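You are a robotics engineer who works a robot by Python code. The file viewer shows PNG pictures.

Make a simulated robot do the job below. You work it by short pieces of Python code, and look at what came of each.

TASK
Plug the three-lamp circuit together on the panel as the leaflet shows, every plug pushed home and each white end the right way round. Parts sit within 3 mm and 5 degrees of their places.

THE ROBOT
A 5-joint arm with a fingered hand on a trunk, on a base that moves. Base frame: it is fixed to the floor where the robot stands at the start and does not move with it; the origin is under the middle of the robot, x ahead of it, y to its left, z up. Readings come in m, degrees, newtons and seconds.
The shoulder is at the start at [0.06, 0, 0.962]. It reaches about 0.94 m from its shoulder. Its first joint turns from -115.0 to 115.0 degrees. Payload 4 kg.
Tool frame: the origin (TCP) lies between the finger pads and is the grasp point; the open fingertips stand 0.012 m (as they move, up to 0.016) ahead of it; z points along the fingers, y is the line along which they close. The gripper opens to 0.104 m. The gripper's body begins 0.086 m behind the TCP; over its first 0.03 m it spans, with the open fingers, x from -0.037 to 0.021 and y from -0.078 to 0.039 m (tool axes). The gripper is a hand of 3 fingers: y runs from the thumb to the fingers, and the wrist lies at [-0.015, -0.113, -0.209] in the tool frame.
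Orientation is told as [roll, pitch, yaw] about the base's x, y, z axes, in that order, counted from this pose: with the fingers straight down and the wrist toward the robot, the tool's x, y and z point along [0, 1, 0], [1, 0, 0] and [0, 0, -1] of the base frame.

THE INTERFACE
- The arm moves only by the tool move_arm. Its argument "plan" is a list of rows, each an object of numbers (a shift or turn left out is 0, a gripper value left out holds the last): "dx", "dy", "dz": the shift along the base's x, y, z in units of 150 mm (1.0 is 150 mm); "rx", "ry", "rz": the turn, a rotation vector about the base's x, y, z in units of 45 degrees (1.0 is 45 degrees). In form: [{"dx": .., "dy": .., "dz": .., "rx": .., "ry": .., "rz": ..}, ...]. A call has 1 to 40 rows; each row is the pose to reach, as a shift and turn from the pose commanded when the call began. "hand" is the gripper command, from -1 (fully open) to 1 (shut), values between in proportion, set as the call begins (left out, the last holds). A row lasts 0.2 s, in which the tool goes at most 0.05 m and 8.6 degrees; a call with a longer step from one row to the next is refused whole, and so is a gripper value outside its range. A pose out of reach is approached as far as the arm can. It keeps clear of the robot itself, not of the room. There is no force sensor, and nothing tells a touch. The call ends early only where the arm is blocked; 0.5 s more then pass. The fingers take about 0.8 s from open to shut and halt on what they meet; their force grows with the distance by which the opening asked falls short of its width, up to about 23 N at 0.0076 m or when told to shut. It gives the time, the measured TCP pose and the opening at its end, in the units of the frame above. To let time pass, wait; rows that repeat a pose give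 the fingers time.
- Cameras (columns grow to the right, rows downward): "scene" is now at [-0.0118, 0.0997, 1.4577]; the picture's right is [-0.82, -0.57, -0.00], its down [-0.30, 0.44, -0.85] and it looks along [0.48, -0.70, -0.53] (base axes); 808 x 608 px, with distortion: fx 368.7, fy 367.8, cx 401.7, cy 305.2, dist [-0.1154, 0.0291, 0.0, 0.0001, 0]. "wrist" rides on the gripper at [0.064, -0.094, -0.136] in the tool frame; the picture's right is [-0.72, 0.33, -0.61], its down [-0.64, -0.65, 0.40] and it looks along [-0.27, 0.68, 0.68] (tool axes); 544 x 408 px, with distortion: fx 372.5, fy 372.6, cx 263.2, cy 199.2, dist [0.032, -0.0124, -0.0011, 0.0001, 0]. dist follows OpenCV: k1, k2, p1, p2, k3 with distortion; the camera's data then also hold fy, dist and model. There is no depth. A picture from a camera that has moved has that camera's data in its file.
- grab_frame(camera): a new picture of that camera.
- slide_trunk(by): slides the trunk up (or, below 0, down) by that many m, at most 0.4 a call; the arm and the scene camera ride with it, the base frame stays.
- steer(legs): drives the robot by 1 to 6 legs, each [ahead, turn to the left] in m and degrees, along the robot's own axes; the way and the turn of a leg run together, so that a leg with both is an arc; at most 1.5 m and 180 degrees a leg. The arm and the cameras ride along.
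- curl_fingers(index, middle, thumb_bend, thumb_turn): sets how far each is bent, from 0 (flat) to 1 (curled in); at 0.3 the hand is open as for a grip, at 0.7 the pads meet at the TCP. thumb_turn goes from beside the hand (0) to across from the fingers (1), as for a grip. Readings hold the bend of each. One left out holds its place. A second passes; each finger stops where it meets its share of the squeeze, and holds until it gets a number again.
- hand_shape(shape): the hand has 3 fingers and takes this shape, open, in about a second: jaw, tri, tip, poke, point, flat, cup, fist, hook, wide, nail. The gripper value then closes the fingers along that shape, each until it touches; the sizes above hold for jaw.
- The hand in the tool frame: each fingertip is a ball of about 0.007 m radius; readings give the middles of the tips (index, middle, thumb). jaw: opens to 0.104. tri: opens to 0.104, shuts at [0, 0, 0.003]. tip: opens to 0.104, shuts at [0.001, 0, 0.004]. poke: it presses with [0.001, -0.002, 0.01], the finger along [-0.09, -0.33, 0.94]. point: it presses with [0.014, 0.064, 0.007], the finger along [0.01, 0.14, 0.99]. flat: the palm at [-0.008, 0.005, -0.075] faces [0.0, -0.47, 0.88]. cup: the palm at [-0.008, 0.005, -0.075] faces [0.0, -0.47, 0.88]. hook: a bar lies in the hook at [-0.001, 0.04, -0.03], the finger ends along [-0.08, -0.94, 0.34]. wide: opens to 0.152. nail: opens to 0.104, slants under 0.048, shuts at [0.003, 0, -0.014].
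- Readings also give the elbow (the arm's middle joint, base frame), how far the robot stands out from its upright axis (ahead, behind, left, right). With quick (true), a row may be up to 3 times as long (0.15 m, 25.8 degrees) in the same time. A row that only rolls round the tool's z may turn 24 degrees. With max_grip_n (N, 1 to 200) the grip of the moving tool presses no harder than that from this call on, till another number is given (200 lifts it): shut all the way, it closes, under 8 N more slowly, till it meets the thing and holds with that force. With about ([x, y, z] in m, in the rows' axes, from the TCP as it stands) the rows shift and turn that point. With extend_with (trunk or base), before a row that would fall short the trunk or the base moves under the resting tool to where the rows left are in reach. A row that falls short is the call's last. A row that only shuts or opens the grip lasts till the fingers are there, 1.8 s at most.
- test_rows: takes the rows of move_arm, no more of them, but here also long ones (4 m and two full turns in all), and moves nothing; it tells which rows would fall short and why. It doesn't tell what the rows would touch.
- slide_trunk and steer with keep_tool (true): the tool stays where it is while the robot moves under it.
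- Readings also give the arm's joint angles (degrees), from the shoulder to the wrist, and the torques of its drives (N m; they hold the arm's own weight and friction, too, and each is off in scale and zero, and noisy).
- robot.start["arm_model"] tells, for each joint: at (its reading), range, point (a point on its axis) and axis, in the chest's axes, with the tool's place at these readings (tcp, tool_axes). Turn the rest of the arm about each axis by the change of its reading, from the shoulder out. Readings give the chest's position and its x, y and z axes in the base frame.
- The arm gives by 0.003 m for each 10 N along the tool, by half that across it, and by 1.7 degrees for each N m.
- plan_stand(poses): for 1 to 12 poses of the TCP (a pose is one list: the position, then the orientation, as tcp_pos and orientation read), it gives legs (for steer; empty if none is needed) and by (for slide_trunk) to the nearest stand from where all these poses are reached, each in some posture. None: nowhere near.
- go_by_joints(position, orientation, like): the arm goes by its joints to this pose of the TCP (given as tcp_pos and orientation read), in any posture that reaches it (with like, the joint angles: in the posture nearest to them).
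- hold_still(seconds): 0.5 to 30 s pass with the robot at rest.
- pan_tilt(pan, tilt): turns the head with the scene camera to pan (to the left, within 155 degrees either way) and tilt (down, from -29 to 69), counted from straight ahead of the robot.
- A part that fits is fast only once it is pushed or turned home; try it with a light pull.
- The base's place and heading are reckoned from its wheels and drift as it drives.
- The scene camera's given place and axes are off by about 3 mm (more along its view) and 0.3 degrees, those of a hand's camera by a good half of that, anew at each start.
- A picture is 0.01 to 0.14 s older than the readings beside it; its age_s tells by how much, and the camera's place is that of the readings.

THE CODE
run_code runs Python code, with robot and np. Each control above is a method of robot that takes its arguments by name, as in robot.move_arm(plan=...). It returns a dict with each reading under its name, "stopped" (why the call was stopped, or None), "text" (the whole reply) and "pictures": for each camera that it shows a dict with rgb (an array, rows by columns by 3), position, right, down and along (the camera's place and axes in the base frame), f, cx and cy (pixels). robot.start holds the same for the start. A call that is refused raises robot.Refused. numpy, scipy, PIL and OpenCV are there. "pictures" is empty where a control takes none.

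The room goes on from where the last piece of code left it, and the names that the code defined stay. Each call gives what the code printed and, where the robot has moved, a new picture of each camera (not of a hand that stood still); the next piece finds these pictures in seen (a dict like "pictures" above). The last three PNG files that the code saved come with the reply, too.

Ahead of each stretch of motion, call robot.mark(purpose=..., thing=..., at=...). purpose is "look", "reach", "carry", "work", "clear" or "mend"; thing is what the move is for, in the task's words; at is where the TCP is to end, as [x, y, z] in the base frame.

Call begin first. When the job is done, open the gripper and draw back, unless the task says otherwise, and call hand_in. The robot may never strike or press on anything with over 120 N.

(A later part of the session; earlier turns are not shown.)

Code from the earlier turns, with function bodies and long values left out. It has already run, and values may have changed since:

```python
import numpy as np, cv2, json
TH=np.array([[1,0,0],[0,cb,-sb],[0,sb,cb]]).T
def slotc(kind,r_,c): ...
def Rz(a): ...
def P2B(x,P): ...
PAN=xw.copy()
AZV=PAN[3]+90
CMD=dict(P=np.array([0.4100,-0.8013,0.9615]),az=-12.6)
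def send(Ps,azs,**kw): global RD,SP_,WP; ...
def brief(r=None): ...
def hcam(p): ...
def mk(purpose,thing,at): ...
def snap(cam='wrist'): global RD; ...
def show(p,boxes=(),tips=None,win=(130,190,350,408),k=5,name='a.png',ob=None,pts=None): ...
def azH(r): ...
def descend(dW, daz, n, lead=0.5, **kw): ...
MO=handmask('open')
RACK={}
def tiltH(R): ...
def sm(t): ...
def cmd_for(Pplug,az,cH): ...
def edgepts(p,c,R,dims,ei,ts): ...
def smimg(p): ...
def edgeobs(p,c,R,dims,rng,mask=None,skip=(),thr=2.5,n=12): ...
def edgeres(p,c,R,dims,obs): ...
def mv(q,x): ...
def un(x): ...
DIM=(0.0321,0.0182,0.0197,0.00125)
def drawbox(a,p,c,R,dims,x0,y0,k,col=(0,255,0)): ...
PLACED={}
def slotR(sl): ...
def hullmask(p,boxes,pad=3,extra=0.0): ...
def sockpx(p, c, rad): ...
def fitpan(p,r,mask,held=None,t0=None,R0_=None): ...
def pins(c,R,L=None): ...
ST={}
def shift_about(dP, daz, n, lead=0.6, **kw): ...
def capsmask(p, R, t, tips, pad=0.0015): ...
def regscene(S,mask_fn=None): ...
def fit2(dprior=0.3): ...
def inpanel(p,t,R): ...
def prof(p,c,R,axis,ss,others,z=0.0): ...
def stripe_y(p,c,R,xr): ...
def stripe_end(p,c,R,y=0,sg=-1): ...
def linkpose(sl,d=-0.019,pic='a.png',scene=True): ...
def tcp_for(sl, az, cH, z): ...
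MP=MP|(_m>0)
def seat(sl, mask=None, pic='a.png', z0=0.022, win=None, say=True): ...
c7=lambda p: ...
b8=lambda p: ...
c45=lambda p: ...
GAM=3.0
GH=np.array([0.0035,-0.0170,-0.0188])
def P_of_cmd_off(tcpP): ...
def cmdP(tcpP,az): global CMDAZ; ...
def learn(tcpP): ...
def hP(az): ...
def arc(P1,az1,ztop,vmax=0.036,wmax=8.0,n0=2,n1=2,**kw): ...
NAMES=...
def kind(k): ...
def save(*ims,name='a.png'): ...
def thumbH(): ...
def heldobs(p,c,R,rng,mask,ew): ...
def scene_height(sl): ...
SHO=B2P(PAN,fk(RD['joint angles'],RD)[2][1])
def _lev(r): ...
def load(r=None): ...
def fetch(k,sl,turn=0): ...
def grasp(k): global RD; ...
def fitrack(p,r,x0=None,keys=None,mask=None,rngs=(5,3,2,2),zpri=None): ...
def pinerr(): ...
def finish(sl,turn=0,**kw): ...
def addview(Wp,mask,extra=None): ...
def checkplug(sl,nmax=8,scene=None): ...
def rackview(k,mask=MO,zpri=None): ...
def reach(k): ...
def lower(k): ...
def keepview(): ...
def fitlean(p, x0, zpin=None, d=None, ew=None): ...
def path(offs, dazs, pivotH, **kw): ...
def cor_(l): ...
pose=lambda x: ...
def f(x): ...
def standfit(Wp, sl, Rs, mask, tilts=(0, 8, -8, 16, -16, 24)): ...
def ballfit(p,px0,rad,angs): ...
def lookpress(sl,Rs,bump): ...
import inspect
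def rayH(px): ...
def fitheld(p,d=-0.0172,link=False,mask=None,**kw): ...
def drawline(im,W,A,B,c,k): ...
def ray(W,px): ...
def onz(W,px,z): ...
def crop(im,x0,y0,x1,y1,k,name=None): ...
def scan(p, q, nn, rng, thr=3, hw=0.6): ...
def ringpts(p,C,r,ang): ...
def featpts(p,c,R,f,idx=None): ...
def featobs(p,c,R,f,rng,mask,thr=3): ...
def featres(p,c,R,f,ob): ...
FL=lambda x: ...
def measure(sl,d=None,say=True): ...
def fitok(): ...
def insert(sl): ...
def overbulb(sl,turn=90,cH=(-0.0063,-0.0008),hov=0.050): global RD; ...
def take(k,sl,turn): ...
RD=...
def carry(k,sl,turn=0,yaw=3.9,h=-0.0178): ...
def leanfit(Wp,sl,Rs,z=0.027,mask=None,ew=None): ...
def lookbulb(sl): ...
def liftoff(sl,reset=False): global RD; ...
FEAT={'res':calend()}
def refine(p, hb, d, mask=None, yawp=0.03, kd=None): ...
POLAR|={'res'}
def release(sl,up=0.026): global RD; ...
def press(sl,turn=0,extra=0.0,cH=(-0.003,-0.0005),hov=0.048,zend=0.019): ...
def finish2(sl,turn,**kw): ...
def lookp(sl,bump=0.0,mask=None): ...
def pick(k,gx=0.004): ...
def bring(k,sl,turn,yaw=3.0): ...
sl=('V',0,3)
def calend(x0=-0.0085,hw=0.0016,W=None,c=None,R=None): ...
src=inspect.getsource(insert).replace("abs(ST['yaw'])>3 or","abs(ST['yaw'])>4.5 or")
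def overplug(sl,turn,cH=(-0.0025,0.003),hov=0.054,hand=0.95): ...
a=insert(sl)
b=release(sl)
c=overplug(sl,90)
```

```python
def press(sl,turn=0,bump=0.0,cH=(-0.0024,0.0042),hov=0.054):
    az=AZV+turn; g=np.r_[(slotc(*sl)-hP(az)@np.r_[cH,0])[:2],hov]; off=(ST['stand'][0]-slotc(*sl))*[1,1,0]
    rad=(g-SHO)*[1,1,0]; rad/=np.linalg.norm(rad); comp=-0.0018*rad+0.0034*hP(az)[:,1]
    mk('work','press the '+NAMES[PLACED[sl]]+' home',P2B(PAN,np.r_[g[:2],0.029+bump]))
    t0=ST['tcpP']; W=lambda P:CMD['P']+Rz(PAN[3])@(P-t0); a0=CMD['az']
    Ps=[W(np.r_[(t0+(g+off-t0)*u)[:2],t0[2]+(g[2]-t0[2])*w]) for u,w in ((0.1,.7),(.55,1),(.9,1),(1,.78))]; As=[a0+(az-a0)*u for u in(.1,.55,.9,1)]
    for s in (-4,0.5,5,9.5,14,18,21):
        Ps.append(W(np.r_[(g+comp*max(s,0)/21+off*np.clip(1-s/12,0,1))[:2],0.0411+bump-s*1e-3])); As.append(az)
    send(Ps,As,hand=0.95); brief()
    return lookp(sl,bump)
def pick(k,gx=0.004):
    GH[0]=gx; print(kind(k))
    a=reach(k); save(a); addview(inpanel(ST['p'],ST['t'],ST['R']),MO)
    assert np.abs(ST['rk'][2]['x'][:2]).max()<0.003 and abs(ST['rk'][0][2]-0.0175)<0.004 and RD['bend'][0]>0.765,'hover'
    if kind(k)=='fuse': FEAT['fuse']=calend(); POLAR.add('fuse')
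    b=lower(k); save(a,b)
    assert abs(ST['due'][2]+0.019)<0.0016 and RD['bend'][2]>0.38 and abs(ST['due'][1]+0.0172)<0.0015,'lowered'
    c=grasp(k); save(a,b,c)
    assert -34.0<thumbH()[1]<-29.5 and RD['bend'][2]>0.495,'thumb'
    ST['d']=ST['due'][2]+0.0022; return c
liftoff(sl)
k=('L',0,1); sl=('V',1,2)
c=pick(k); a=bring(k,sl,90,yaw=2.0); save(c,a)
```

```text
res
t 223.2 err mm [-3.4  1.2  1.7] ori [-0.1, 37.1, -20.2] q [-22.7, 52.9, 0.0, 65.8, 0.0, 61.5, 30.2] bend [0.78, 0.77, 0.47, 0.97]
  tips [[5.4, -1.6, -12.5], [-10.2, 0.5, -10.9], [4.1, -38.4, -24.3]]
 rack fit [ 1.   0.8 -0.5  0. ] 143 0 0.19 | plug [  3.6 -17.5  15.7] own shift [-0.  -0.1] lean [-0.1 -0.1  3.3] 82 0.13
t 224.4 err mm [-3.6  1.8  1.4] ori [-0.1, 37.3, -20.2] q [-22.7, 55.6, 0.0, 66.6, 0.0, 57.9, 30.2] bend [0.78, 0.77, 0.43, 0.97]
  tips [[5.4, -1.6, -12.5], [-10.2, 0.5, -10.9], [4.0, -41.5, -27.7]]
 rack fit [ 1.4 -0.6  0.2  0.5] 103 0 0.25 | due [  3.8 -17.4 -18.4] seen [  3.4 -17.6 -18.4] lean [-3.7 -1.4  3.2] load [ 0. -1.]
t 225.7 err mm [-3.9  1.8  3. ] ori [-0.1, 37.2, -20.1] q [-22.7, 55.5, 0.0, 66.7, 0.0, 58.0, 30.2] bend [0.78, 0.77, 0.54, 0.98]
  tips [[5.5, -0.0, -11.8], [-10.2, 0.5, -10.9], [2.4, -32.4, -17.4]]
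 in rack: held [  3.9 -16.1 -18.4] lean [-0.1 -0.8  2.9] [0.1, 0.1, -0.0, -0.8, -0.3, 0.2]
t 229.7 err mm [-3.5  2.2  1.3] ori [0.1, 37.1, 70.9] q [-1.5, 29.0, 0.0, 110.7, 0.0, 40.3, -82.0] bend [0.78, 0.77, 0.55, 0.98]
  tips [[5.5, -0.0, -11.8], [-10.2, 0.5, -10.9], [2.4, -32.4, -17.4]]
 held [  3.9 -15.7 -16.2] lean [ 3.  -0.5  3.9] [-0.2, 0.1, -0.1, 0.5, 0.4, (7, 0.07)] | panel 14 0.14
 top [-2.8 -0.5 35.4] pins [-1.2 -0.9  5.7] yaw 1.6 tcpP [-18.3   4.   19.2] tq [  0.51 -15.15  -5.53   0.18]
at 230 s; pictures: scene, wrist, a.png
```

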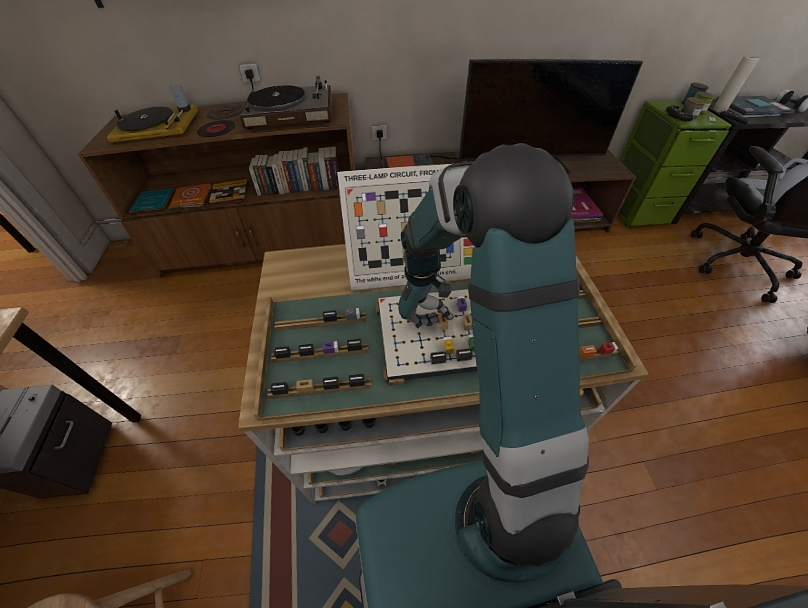

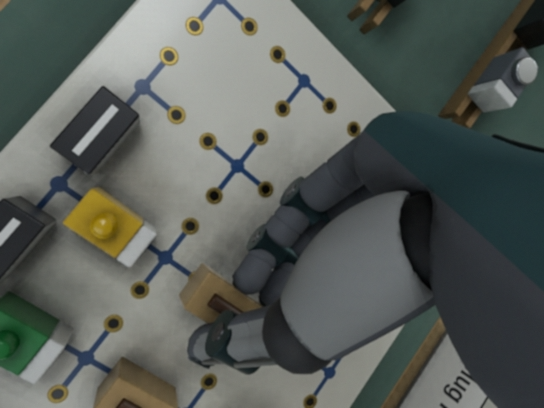

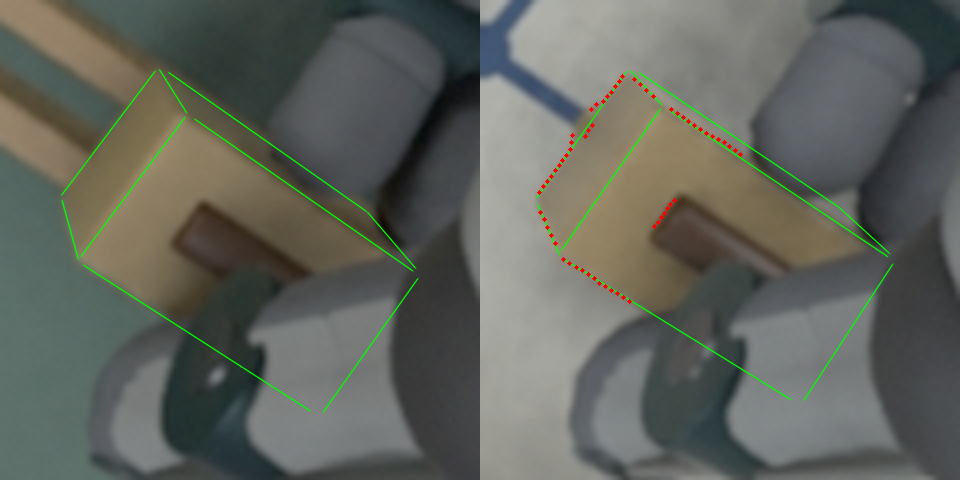

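```python
def finish(sl,turn,bump=0.0):
    a=insert(sl); save(a)
    assert np.hypot(*pinerr()[:2])<0.0009 and np.hypot(*ST['top'][:2])<0.0028, 'pins'
    b=release(sl); save(a,b)
    assert np.abs(ST['stand'][0]-slotc(*sl))[:2].max()<0.003 and ST['sres']<.5, 'stand'
    c=press(sl,turn,bump); save(a,b,c)
finish(sl,90,0.0015)
```

```text
held [  3.7 -17.1 -16.8] lean [-1.4 -3.5  3.5] [-0.3, 0.2, -0.0, -0.1, -0.1, (7, 0.06)] | panel 12 0.13
 top [ 0.6  1.7 27.1] pins [-0.2 -0.2 -2.6] yaw -0.3 tcpP [-16.2   6.4  10.2] tq [  1.   -13.13  -5.22   0.1 ]
 load [-0.  1.]
 stands: top [ 1.9  1.5 26.9] lean,play [ 3.5  3.1  0.3 -0. ] res 0.27 92 tcpP [-18.1   6.4  36. ]
t 235.6 err mm [ 0.3  1.9 10.5] ori [-0.8, 37.0, 72.3] q [0.6, 26.5, 0.0, 112.9, 0.0, 39.9, -86.1] bend [0.73, 0.72, 0.69, 1.0]
  tips [[4.9, -0.7, 1.3], [-11.3, 1.6, 1.1], [0.1, -10.5, -3.9]]
 lean,play [-0.1 -0.8 -0.  -0.3] top [-0.1 -0.7 20.1] tips [[-0.0, -7.4, 28.1], [-2.3, 8.8, 28.6], [9.7, -2.7, 33.4]] tcpP [-0.8 -2.5 29.5] tq [ 0.99 -1.7   3.68  0.93] [ 6. 23.]
at 236 s; pictures: scene, wrist, a.png
```

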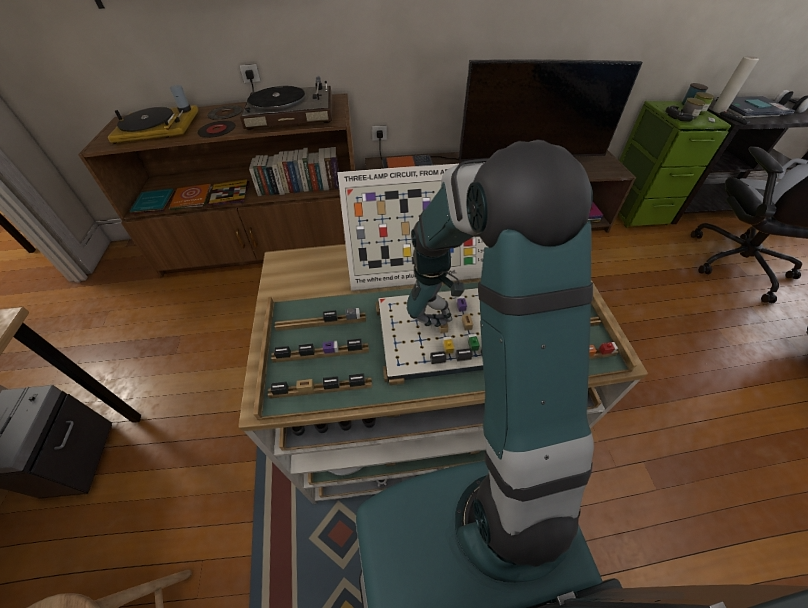

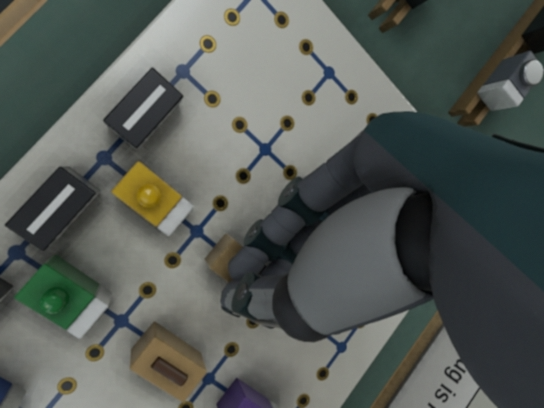

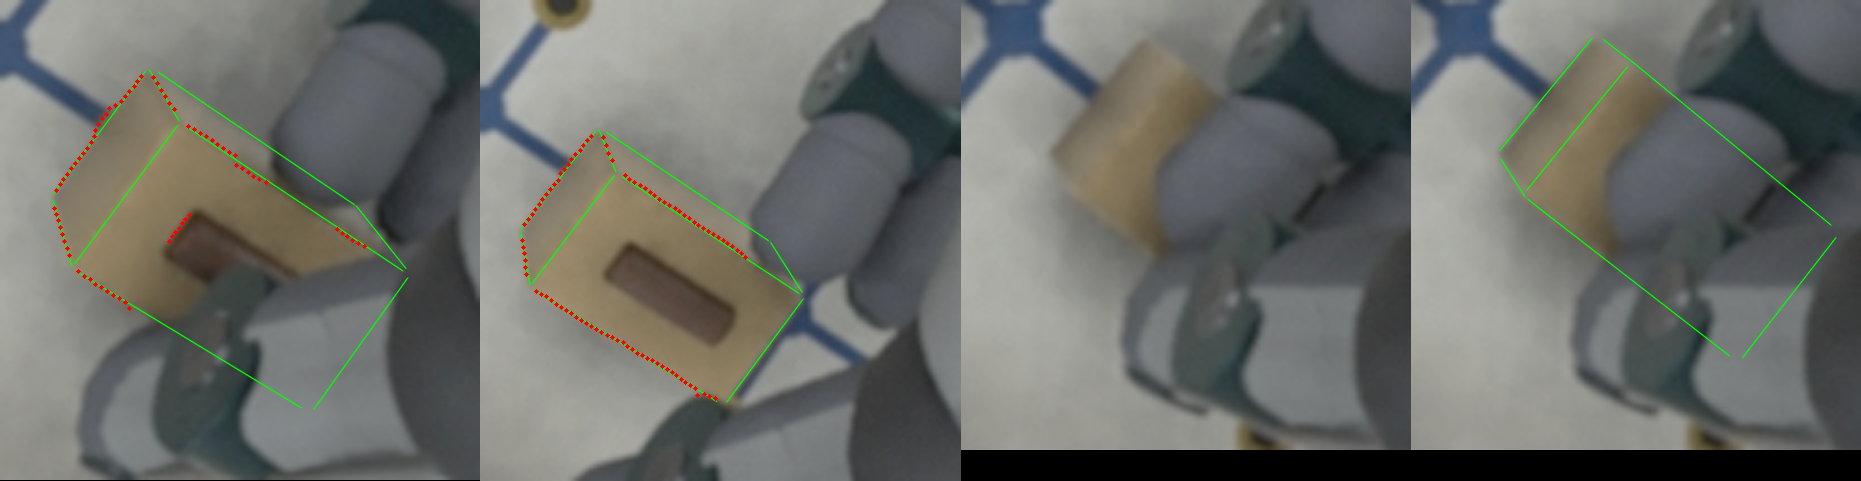

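```python
liftoff(sl)
k=('R',2,3); sl=('V',1,1)
c=pick(k,0.007); a=bring(k,sl,90,yaw=1.0); save(c,a)
```

```text
red
t 241.4 err mm [-2.8  2.   1.1] ori [0.3, 37.2, -19.9] q [51.2, 40.7, 0.0, 88.3, 0.0, 51.2, -43.8] bend [0.78, 0.77, 0.5, 0.97]
  tips [[5.1, -2.2, -12.3], [-9.7, 0.2, -10.0], [3.8, -37.7, -24.8]]
 rack fit [0.1 0.1 0.5 0.1] 216 0 0.17 | plug [  6.3 -18.6  16.7] own shift [ 0.  -0.1] lean [-0.2  0.2  3.2] 88 0.12
t 242.7 err mm [-3.5  2.4  2.2] ori [0.3, 37.2, -19.8] q [51.5, 44.0, 0.0, 89.1, 0.0, 47.2, -44.2] bend [0.78, 0.77, 0.5, 0.97]
  tips [[5.1, -2.2, -12.3], [-9.7, 0.2, -10.0], [3.8, -37.7, -24.8]]
 rack fit [ 0.8  0.2 -0.2  0.3] 190 0 0.18 | due [  7.5 -15.5 -18.4] seen [  7.1 -17.6 -18.4] lean [-4.7 -0.3  2. ] load [ 1. -2.]
Traceback (most recent call last):
  File "code138", line 3, in <module>
    c=pick(k,0.007); a=bring(k,sl,90,yaw=1.0); save(c,a)
  File "code136", line 17, in pick
    assert abs(ST['due'][2]+0.019)<0.0016 and RD['bend'][2]>0.38 and abs(ST['due'][1]+0.0172)<0.0015,'lowered'
           ^^^^^^^^^^^^^^^^^^^^^^^^^^^^^^^^^^^^^^^^^^^^^^^^^^^^^^^^^^^^^^^^^^^^^^^^^^^^^^^^^^^^^^^^^
AssertionError: lowered
at 243 s; pictures: scene, wrist, a.png
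```

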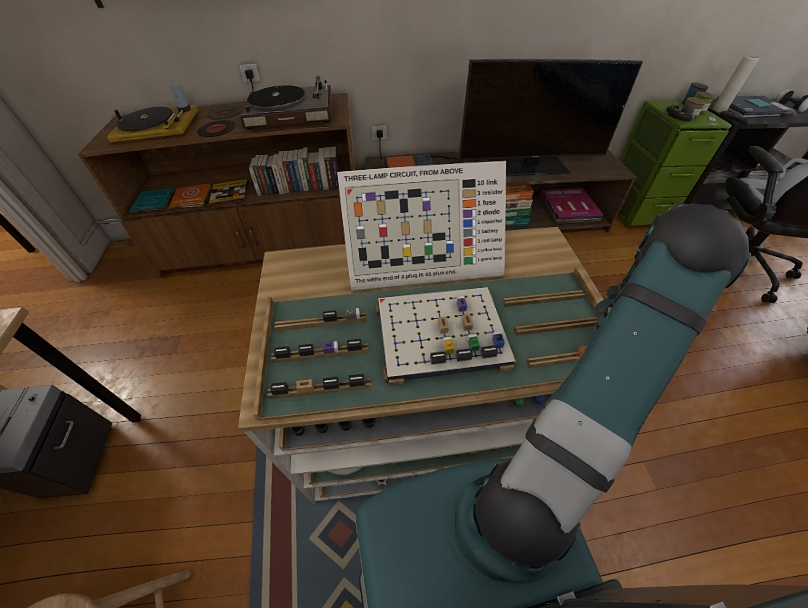

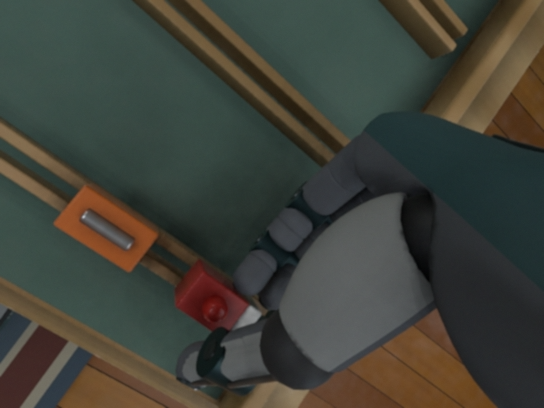

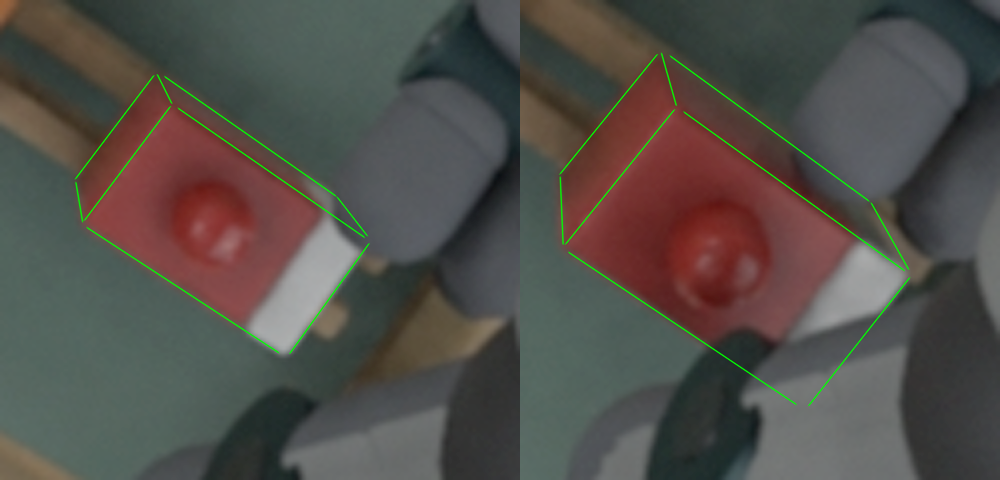

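```python
c=grasp(k); save(c)
assert -34.0<thumbH()[1]<-29.5 and RD['bend'][2]>0.495,'thumb'
ST['d']=ST['due'][2]+0.0022
a=bring(k,sl,90,yaw=1.0); save(c,a)
```

```text
t 244.1 err mm [-3.4  1.7  2.7] ori [0.2, 37.2, -19.8] q [51.5, 44.0, 0.0, 89.0, 0.0, 47.3, -44.2] bend [0.78, 0.77, 0.52, 0.98]
  tips [[4.6, -2.4, -14.1], [-9.7, 0.2, -10.0], [3.1, -33.0, -19.7]]
 in rack: held [  7.4 -18.3 -18.4] lean [-5.8 -0.7  1.9] [0.1, -0.0, -0.0, -0.4, -0.6, 0.5]
t 248.5 err mm [-3.7  1.3  1.4] ori [0.1, 37.1, 72.0] q [-8.3, 30.6, 0.0, 108.1, 0.0, 41.3, -76.3] bend [0.78, 0.77, 0.55, 0.98]
  tips [[5.3, -1.7, -14.2], [-9.7, 0.2, -10.0], [3.6, -28.5, -16.7]]
 white band not seen
 held [  5.6 -15.4 -16.2] lean [ 8.2 -3.1 10.2] [0.2, 0.2, 0.4, 0.2, -0.4] | panel 12 0.11
 top [-2.   2.  34.4] pins [2.3 0.3 5. ] yaw 9.0 tcpP [-74.3   7.9  18.1] tq [  0.9  -15.86  -5.38   0.22]
at 249 s; pictures: scene, wrist, a.png
```

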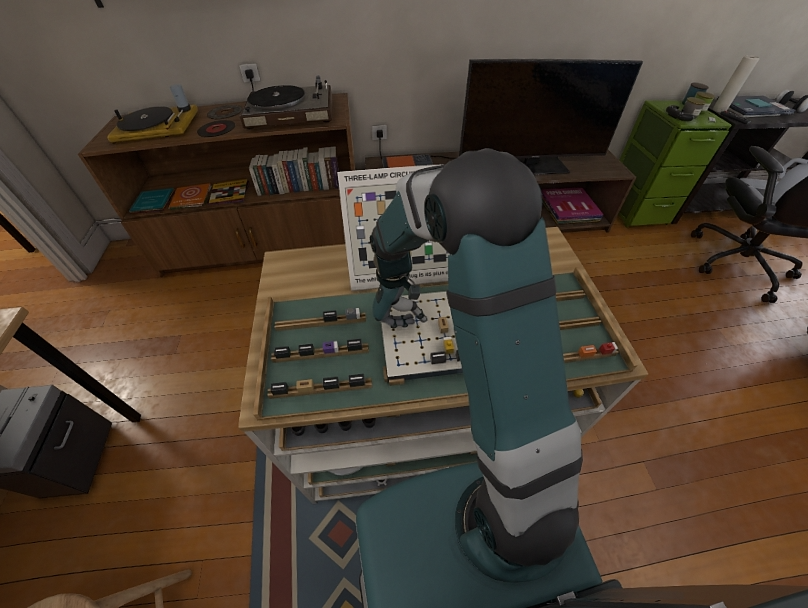

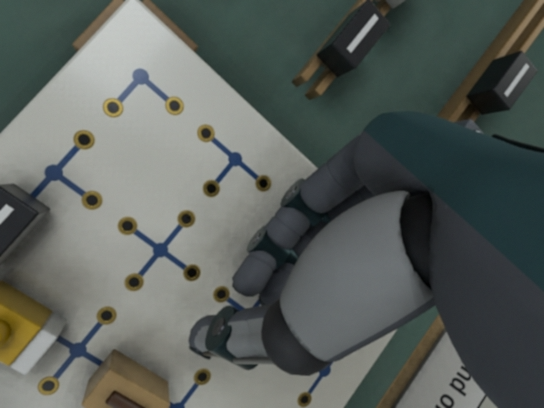

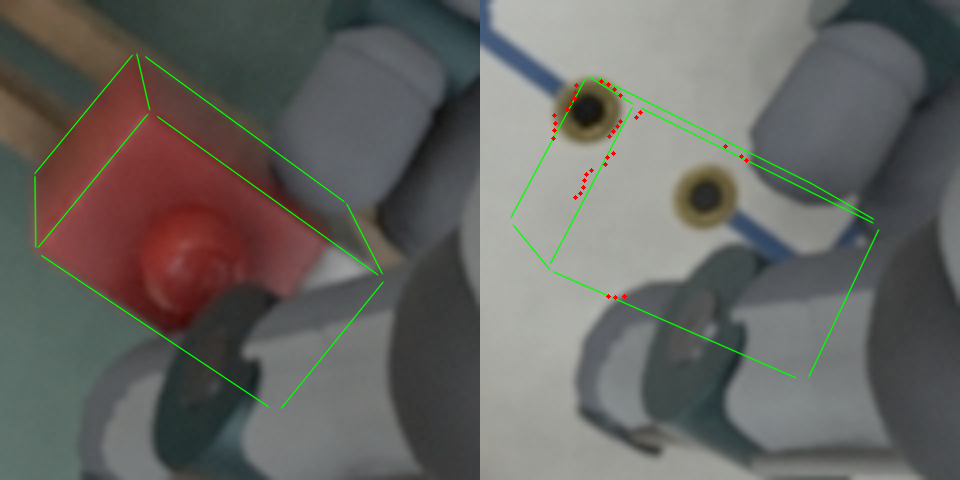

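```python
RACK[k]=np.array([0.3662,-0.1101,0.008])
sc=crop(seen['scene']['rgb'],570,325,640,375,9)
GH[1]=-0.0172; az=AZV-GAM; g=RACK[k]-hP(az)@GH
mk('mend','red lamp: the grip missed, fetch it anew',P2B(PAN,g))
descend(np.array([0,0,0.034]),0,2,max_grip_n=200)
arc(cmdP(g+[0,0,0.055]+hP(az)@[0,0.002,0],az),az,cmdP(np.r_[g[:2],0.058],az)[2],n0=0,n1=0,hand=0.95); brief()
RD=robot.curl_fingers(index=0.785,middle=0.775,thumb_bend=0.42,thumb_turn=0.97)
descend(np.array([0,0,-0.019]),0,5); brief()
p,t,R,i,b=rackview(k); print(i['x'].round(1),(b[0]*1000).round(1),(b[2]['x'][:2]*1000).round(1),tiltH(b[1]),b[2]['med'])
save(sc,show(hcam(p),[b[:2]],win=(150,230,280,350),k=4,name=None))
```

```text
t 253.0 err mm [-4.1  1.2  2.7] ori [0.0, 37.1, -20.1] q [51.4, 38.9, 0.0, 87.8, 0.0, 53.4, -43.9] bend [0.69, 0.69, 0.68, 1.0]
  tips [[5.8, 3.8, 8.2], [-10.6, 4.1, 8.2], [0.1, -8.3, -3.6]]
t 255.6 err mm [-3.3  2.3  0.6] ori [0.0, 37.1, -20.1] q [51.3, 40.6, 0.0, 88.4, 0.0, 51.0, -43.9] bend [0.78, 0.77, 0.48, 0.97]
  tips [[4.8, -2.7, -12.4], [-10.0, 1.4, -11.2], [3.9, -37.8, -25.7]]
[1.1 0.2 1.6 0.2] [  7.6 -18.8  17.5] [ 0.1 -0. ] [-0.1  0.   3.9] 0.13
at 256 s; pictures: scene, wrist, a.png
```

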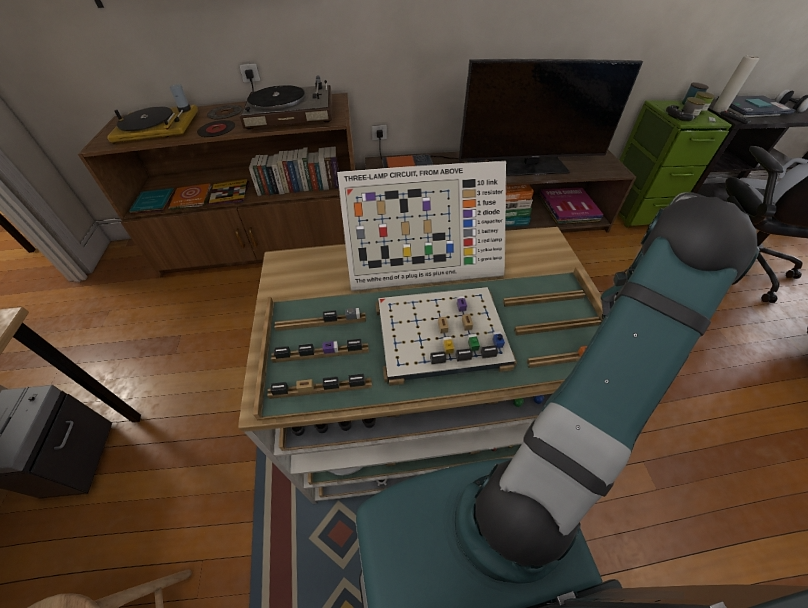

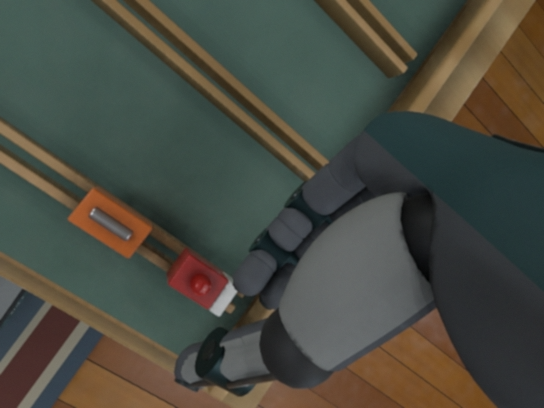

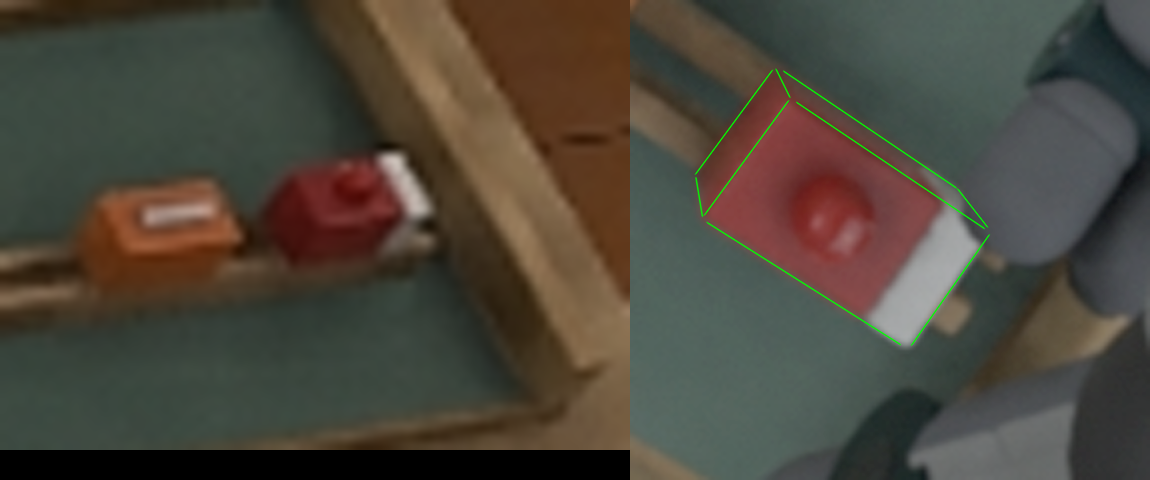

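```python
GH[1]=-0.0178; GH[2]=-0.0192
b=lower(k); save(b)
assert abs(ST['due'][2]+0.019)<0.0016 and RD['bend'][2]>0.38 and tiltH(ST['seen'][1])[0]>-3
c=grasp(k); save(b,c)
```

```text
t 257.0 err mm [-2.7  2.   1.1] ori [0.0, 37.1, -20.1] q [51.3, 44.2, 0.0, 89.1, 0.0, 46.7, -43.8] bend [0.78, 0.77, 0.48, 0.97]
  tips [[4.8, -2.7, -12.4], [-10.0, 1.4, -11.2], [3.9, -37.8, -25.7]]
 rack fit [0.6 0.2 0.9 0.3] 225 0 0.22 | due [  6.6 -18.5 -19.3] seen [  6.3 -18.5 -19.3] lean [-0.7 -0.8  4. ] load [ 0. -2.]
t 258.1 err mm [-3.   1.2  2.6] ori [0.0, 37.1, -20.1] q [51.3, 44.1, 0.0, 89.1, 0.0, 46.8, -43.9] bend [0.78, 0.77, 0.55, 0.98]
  tips [[4.9, -1.0, -13.3], [-10.0, 1.4, -11.2], [2.8, -33.4, -20.9]]
 in rack: held [  6.4 -17.  -19.3] lean [-0.9 -0.5  3.2] [-0.0, -0.0, -0.0, -0.3, -0.6, 0.5]
at 258 s; pictures: scene, wrist, a.png
```

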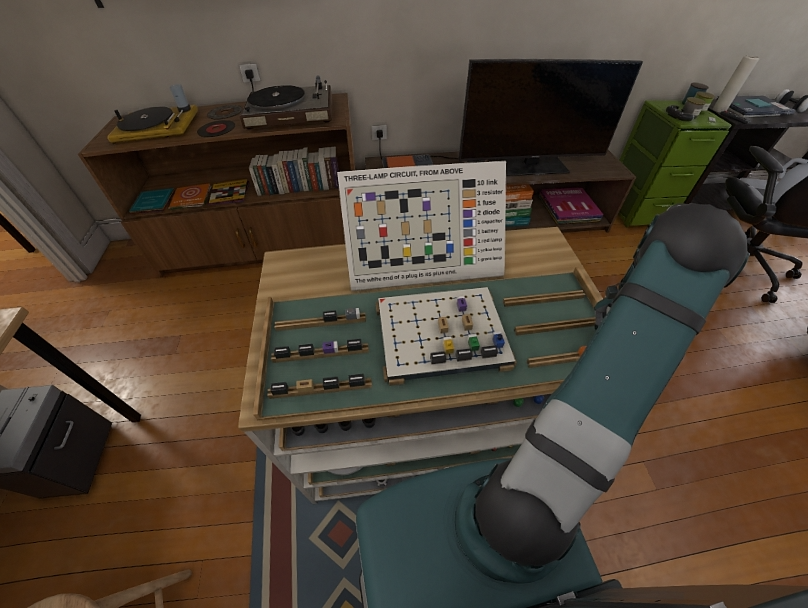

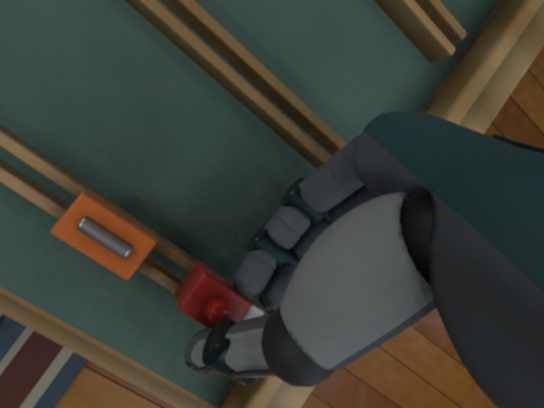

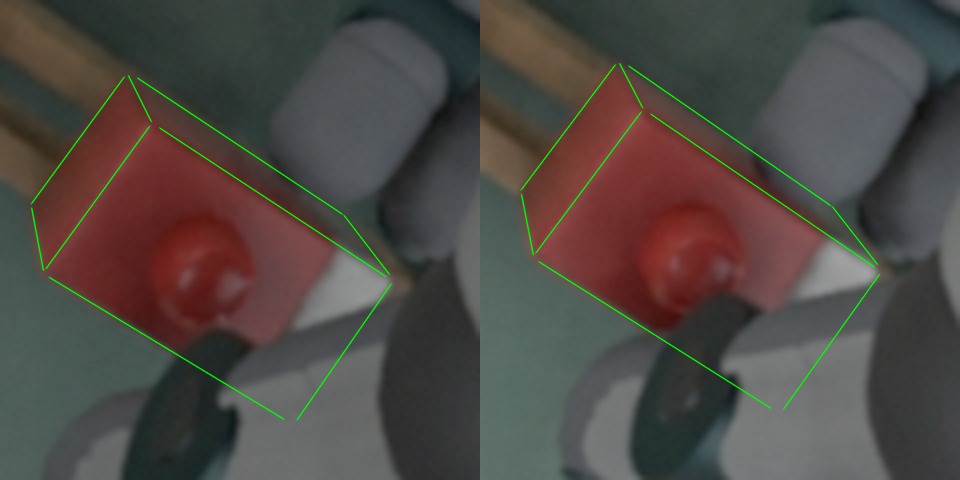

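```python
def liftcheck(k,sl):
    mk('carry',NAMES[kind(k)]+' to its place on the panel',P2B(PAN,slotc(*sl)+[0,0,0.012]))
    descend(np.array([0,0,0.024]),0,2); kd=kind(k)
    p,_=snap(); hb=fitheld(p,d=ST['d'],link=kd=='link')
    if kd in POLAR: hb=refine(p,hb,ST['d'],kd=kd)
    tl=tiltH(hb[1]); per=hb[2]['per']; print(' lifted: held',(hb[0]*1000).round(1),'lean',tl,per,'thumb',thumbH().round(1))
    im=show(hcam(p),[hb[:2]],win=(165,245,285,365),k=4,name=None,ob=hb[2]['ob']); save(im)
    assert abs(tl[0])<9 and abs(tl[1])<6 and all(abs(per.get(j,9))<.7 for j in (0,5,6)) and thumbH()[1]<-29.5 and abs(hb[0][0]-ST['hb'][0][0])<0.002,'lift'
    ST['hb']=hb; return im
def carry(k,sl,turn=0,yaw=3.9,h=-0.0178,n0=2):
    az=AZV+turn-yaw; cH=np.array([ST['hb'][0][0]+0.0005,h,ST['d']])
    if n0<2: pn=pins(*ST['hb'][:2]).mean(0); cH[:2]=pn[:2]; az=AZV+turn-tiltH(ST['hb'][1])[2]
    g=slotc(*sl)+[0,0,DIM[2]+0.010+0.0055]-hP(az)@cH
    mk('carry',NAMES[kind(k)]+' to its place on the panel',P2B(PAN,g-[0,0,0.009]))
    arc(cmdP(g,az),az,cmdP(np.r_[g[:2],0.054],az)[2],n0=n0); brief()
    ST['was']=(k,RACK.pop(k)); ST['kind']=kind(k)
def bring(k,sl,turn,yaw=2.0,n0=2):
    carry(k,sl,turn,yaw=yaw,n0=n0); a=measure(sl); learn(ST['tcpP']); keepview(); return a
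ST['d']=ST['due'][2]+0.0022
c=liftcheck(k,sl); a=bring(k,sl,90,n0=1); save(c,a)
```

```text
lifted: held [  6.  -17.3 -17.1] lean [2.1 0.  2.8] {0: 0.0, 5: 0.0, 6: 0.0, 2: 0.1, 7: -0.8, 'w': (7, 0.22)} thumb [  2.8 -33.4 -20.9]
t 263.2 err mm [-2.8  0.   0.9] ori [0.0, 37.0, 70.3] q [-8.3, 30.8, 0.0, 108.0, 0.0, 41.2, -74.6] bend [0.78, 0.77, 0.55, 0.98]
  tips [[5.1, -2.2, -13.9], [-10.0, 1.4, -11.2], [2.7, -31.7, -20.4]]
 held [  6.2 -16.9 -17.1] lean [2.8 1.4 3.4] [-0.1, -0.0, -0.1, 0.3, -0.1, (9, 0.17)] | panel 11 0.15
 top [-1.1  0.3 34.2] pins [0.4 1.  4.5] yaw 0.5 tcpP [-74.7   7.4  17. ] tq [  0.23 -15.58  -5.66   0.35]
at 263 s; pictures: scene, wrist, a.png
```

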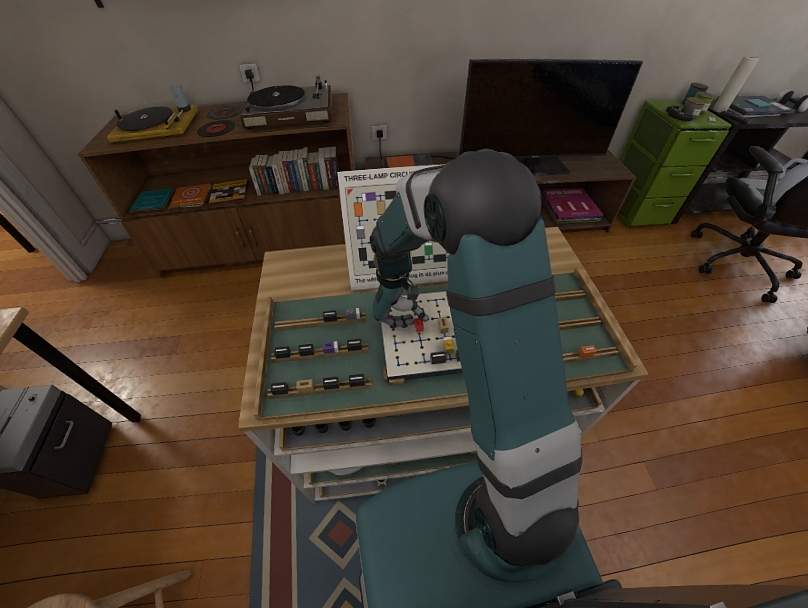

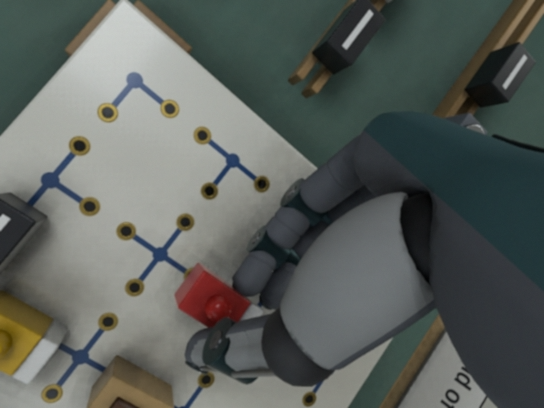

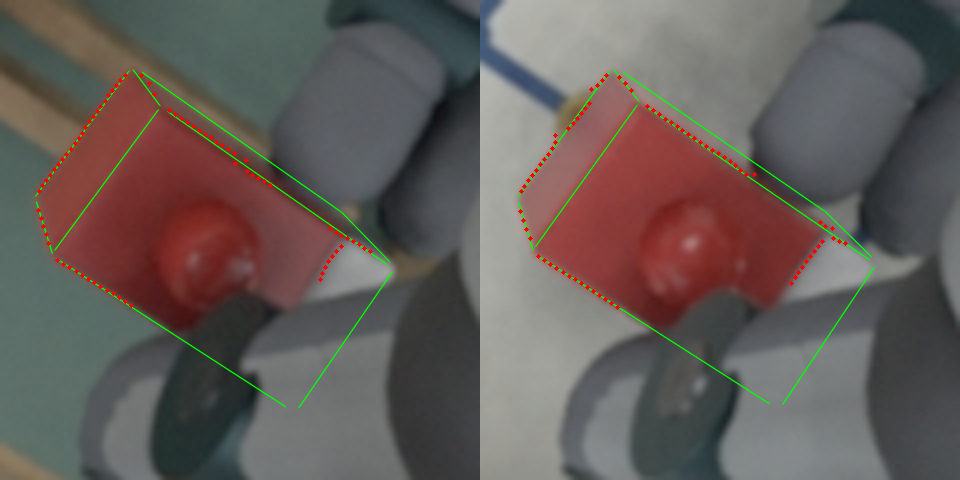

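```python
def press(sl,turn=0,bump=0.0,cH=(-0.0024,0.0042),hov=0.054,ss=(-4,0.5,5,9.5,14,18,21),k=1.0):
    az=AZV+turn; g=np.r_[(slotc(*sl)-hP(az)@np.r_[cH,0])[:2],hov]; off=(ST['stand'][0]-slotc(*sl))*[k,k,0]
    rad=(g-SHO)*[1,1,0]; rad/=np.linalg.norm(rad); comp=-0.0015*rad+0.0032*hP(az)[:,1]
    mk('work','press the '+NAMES[PLACED[sl]]+' home',P2B(PAN,np.r_[g[:2],0.029+bump]))
    t0=ST['tcpP'].copy(); C0=CMD['P'].copy(); W=lambda P:C0+Rz(PAN[3])@(P-t0); a0=CMD['az']
    Ps=[W(np.r_[(t0+(g+off-t0)*u)[:2],t0[2]+(g[2]-t0[2])*w]) for u,w in ((0.1,.7),(.55,1),(.9,1),(1,.78))]; As=[a0+(az-a0)*u for u in(.1,.55,.9,1)]
    ST['pf']=lambda s:W(np.r_[(g+comp*max(s,0)/21+off*np.clip(1-s/12,0,1))[:2],0.0411+bump-s*1e-3])
    send(Ps+[ST['pf'](s) for s in ss],As+[az]*len(ss),hand=0.95); brief()
    return lookp(sl,bump)
a=insert(sl); save(a)
assert np.hypot(*pinerr()[:2])<0.0009 and np.hypot(*ST['top'][:2])<0.0028, 'pins'
b=release(sl,0.032); save(a,b)
assert np.abs(ST['stand'][0]-slotc(*sl))[:2].max()<0.003 and ST['sres']<.5, 'stand'
c=press(sl,90,0.004,cH=(-0.0059,0.0045),hov=0.060,ss=(-5,-0.5,4,8),k=1.15); save(a,b,c)
```

```text
held [  5.3 -17.8 -17. ] lean [ 2.4 -0.6  3.5] [-0.1, -0.0, 0.0, 0.5, -0.5, (7, 0.12)] | panel 12 0.12
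 top [-1.2  0.3 27. ] pins [ 0.1 -0.1 -2.6] yaw 0.1 tcpP [-75.6   6.6  10. ] tq [  0.23 -13.33  -5.27   0.29]
 load [0. 1.]
 stands: top [-1.   0.1 27. ] lean,play [-2.1 -0.1  0.   0.1] res 0.09 88 tcpP [-76.9   5.4  41.4]
t 268.1 err mm [-4.2  3.9  5.8] ori [-0.2, 37.0, 72.8] q [-6.3, 25.9, 0.0, 111.6, 0.0, 42.5, -79.1] bend [0.71, 0.7, 0.69, 1.0]
  tips [[5.8, 2.8, 3.4], [-11.6, 3.6, 6.6], [-0.2, -8.9, -2.3]]
 lean,play [-0.3  1.4 -0.1  0. ] top [-0.2  0.7 25. ] tips [[-0.9, -11.6, 37.3], [-1.7, 5.8, 34.0], [10.8, -5.7, 43.0]] tcpP [-55.1  -5.8  40.7] tq [  0.58 -11.41  -3.79  -0.14] [0. 3.]
at 268 s; pictures: scene, wrist, a.png
```

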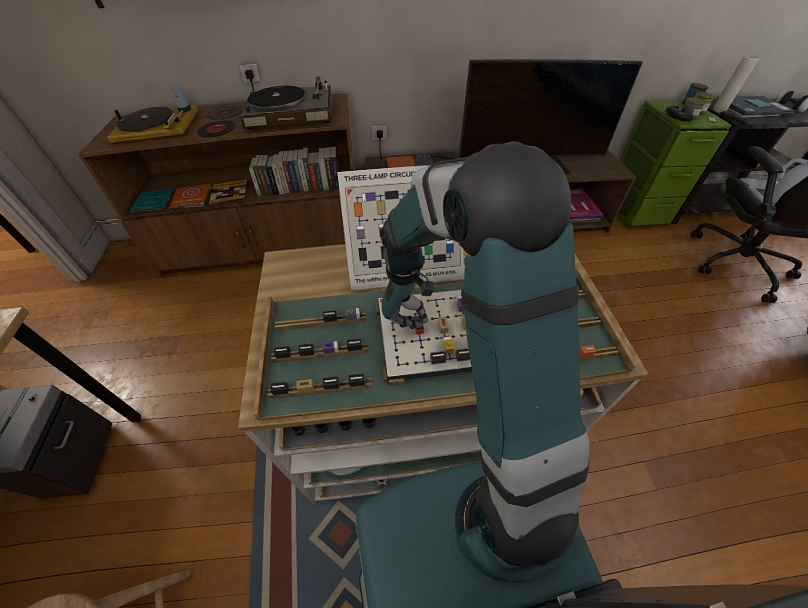

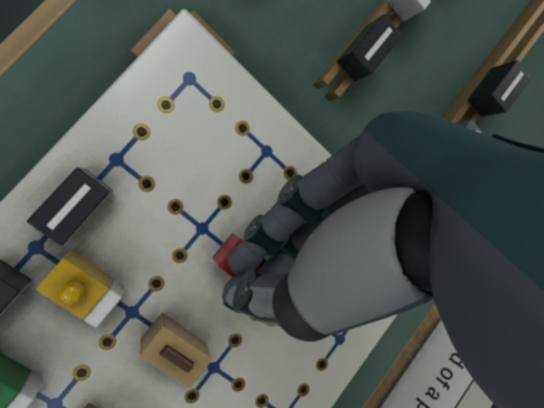

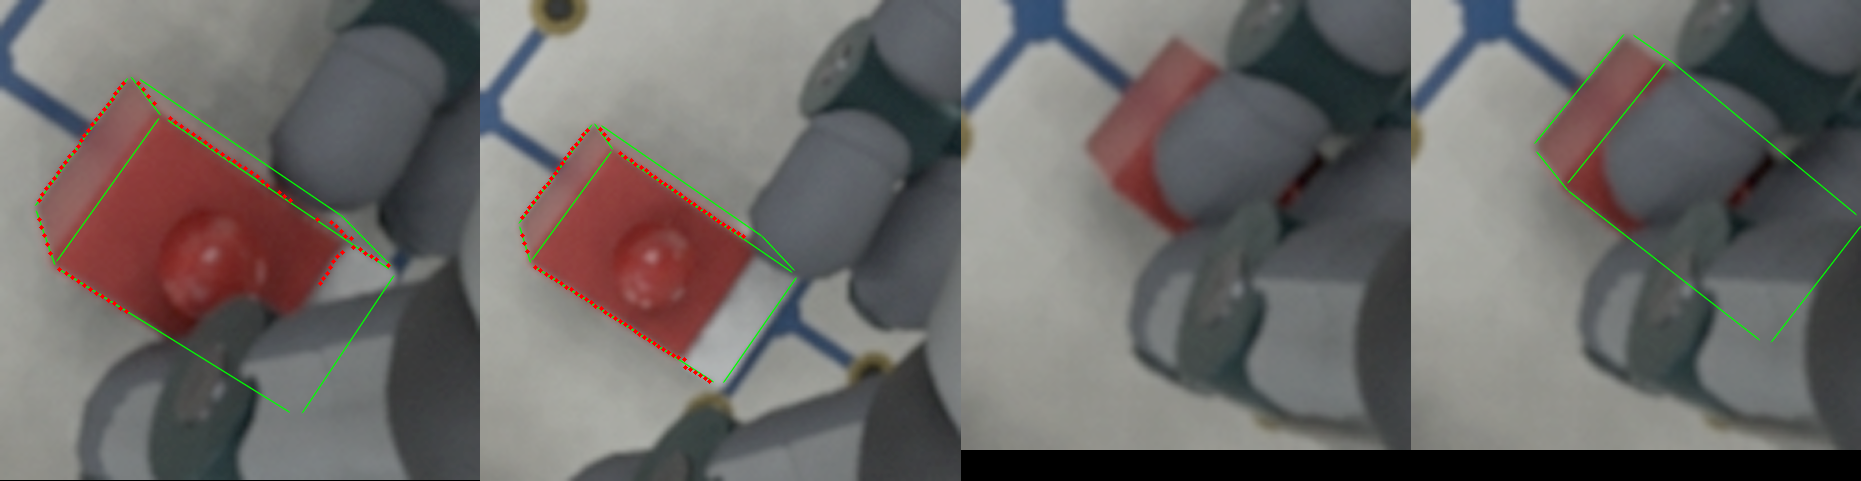

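```python
send([ST['pf'](s) for s in (11.5,15.5,19,22)],[CMD['az']]*4); brief()
save(lookp(sl,0.004))
```

```text
t 269.6 err mm [-2.5  4.2 10.8] ori [-0.5, 37.0, 72.5] q [-6.7, 27.1, 0.0, 111.7, 0.0, 41.0, -78.7] bend [0.71, 0.72, 0.69, 1.0]
  tips [[6.6, 3.1, 5.8], [-9.8, 1.7, 2.7], [-0.2, -8.9, -2.3]]
 lean,play [-0.8  1.3 -0.   0. ] top [-0.4  0.6 19.7] tips [[-4.8, -12.0, 24.9], [-3.4, 4.3, 28.2], [7.2, -5.4, 33.2]] tcpP [-58.7  -5.5  30.8] tq [ 1.74 -4.48  0.43 -0.04] [ 2. 19.]
at 270 s; pictures: scene, wrist, a.png
```

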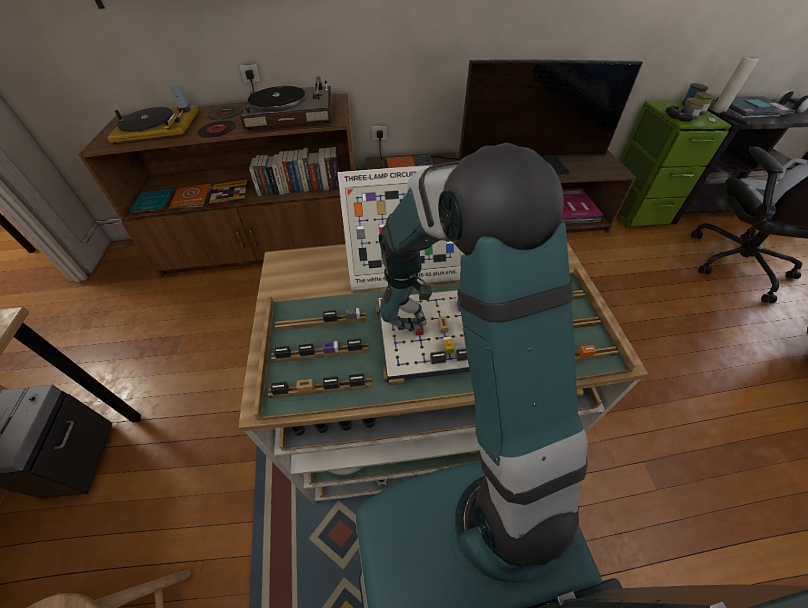

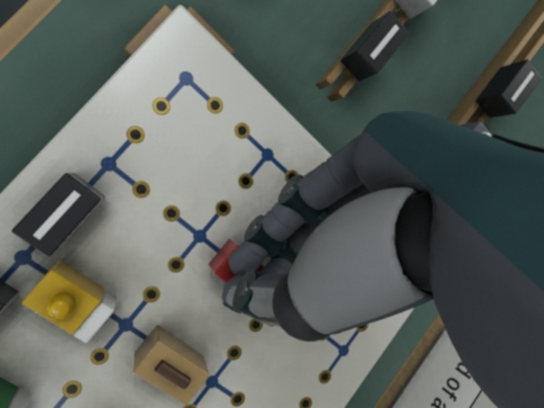

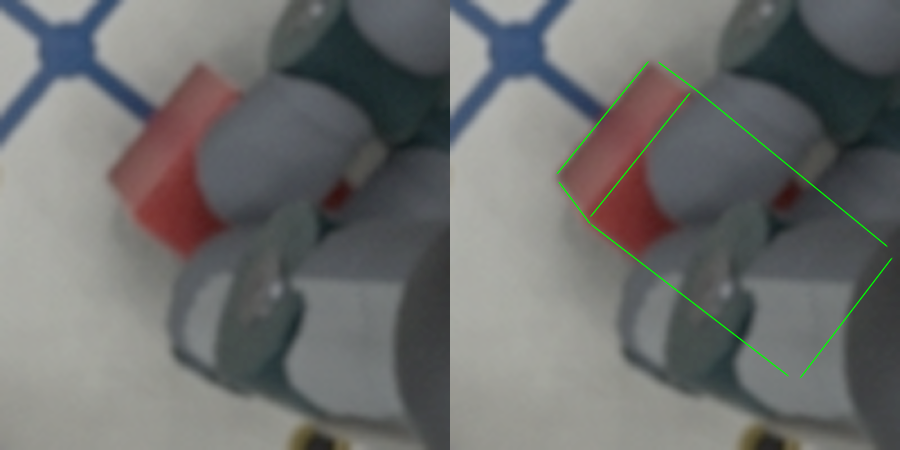

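```python
def pick(k,gx=0.004):
    GH[0]=gx; GH[1]=-0.0168; GH[2]=-0.019; print(kind(k))
    a=reach(k); save(a); addview(inpanel(ST['p'],ST['t'],ST['R']),MO)
    assert np.abs(ST['rk'][2]['x'][:2]).max()<0.003 and abs(ST['rk'][0][2]-0.0175)<0.004 and RD['bend'][0]>0.765,'hover'
    if kind(k)=='fuse': FEAT['fuse']=calend(); POLAR.add('fuse')
    GH[1]=np.clip(-0.0150+(np.array(RD['fingertips'][0])@TH)[1],-0.0178,-0.0166)
    b=lower(k); save(a,b)
    assert abs(ST['due'][2]+0.019)<0.0016 and RD['bend'][2]>0.38 and -0.0195<ST['due'][1]<-0.0163,'lowered'
    c=grasp(k); save(a,b,c)
    ST['d']=ST['due'][2]+0.0022
    assert -34.0<thumbH()[1]<-29.5 and RD['bend'][2]>0.495 and tiltH(ST['hb'][1])[0]>-2.5 and ST['hb'][0][1]>-0.0176,'thumb'
    return c
liftoff(sl)
k=('L',0,3); sl=('V',1,0)
c=pick(k,0.0065); a=bring(k,sl,90,yaw=1.5); save(c,a)
```

```text
bat
t 275.5 err mm [-3.   2.2  1.1] ori [0.0, 37.1, -19.9] q [-12.9, 45.5, 0.0, 79.4, 0.0, 55.2, 20.3] bend [0.78, 0.77, 0.48, 0.97]
  tips [[4.9, -0.7, -13.4], [-10.2, 0.9, -10.6], [3.3, -38.3, -24.1]]
 rack fit [2.  1.3 1.4 0.3] 228 2 0.35 | plug [  5.7 -18.3  17.9] own shift [-0.2 -0.1] lean [-0.1  0.   3.1] 78 0.23
t 276.9 err mm [-3.8  0.3  0.3] ori [-0.1, 37.1, -19.9] q [-12.9, 48.7, 0.0, 80.3, 0.0, 51.1, 20.2] bend [0.78, 0.77, 0.48, 0.97]
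  tips [[4.9, -0.7, -13.4], [-10.2, 0.9, -10.6], [3.3, -38.3, -24.1]]
 rack fit [0.2 1.  1.9 0.2] 208 1 0.26 | due [  6.8 -16.8 -19.3] seen [  6.7 -17.4 -19.3] lean [-0.9 -0.1  3.4] load [-0. -2.]
t 278.0 err mm [-3.9  1.1  2. ] ori [0.0, 37.1, -19.9] q [-12.9, 48.7, 0.0, 80.3, 0.0, 51.1, 20.2] bend [0.78, 0.77, 0.51, 0.98]
  tips [[4.9, -1.3, -12.5], [-10.2, 0.9, -10.6], [2.4, -32.4, -19.9]]
 in rack: held [  6.7 -16.8 -19.3] lean [-1.1 -0.8  4.1] [0.0, 0.1, -0.0, -0.3, 0.3, 0.1]
t 282.0 err mm [-2.8  1.1  2.5] ori [0.1, 37.0, 71.2] q [-14.9, 32.6, 0.0, 104.6, 0.0, 42.7, -69.0] bend [0.77, 0.77, 0.52, 0.98]
  tips [[5.1, 0.7, -11.4], [-10.2, 0.9, -10.6], [4.1, -31.1, -18.3]]
 held [  8.1 -15.  -17.1] lean [8.2 1.4 2.9] [0.0, 0.0, -0.3, -0.9, 1.5, (8, 0.13)] | panel 7 0.05
 top [-2.3 -0.6 34.8] pins [2.  0.  5.5] yaw 0.9 tcpP [-131.     8.    17.7] tq [ -0.04 -15.15  -5.63   0.21]
at 282 s; pictures: scene, wrist, a.png
```

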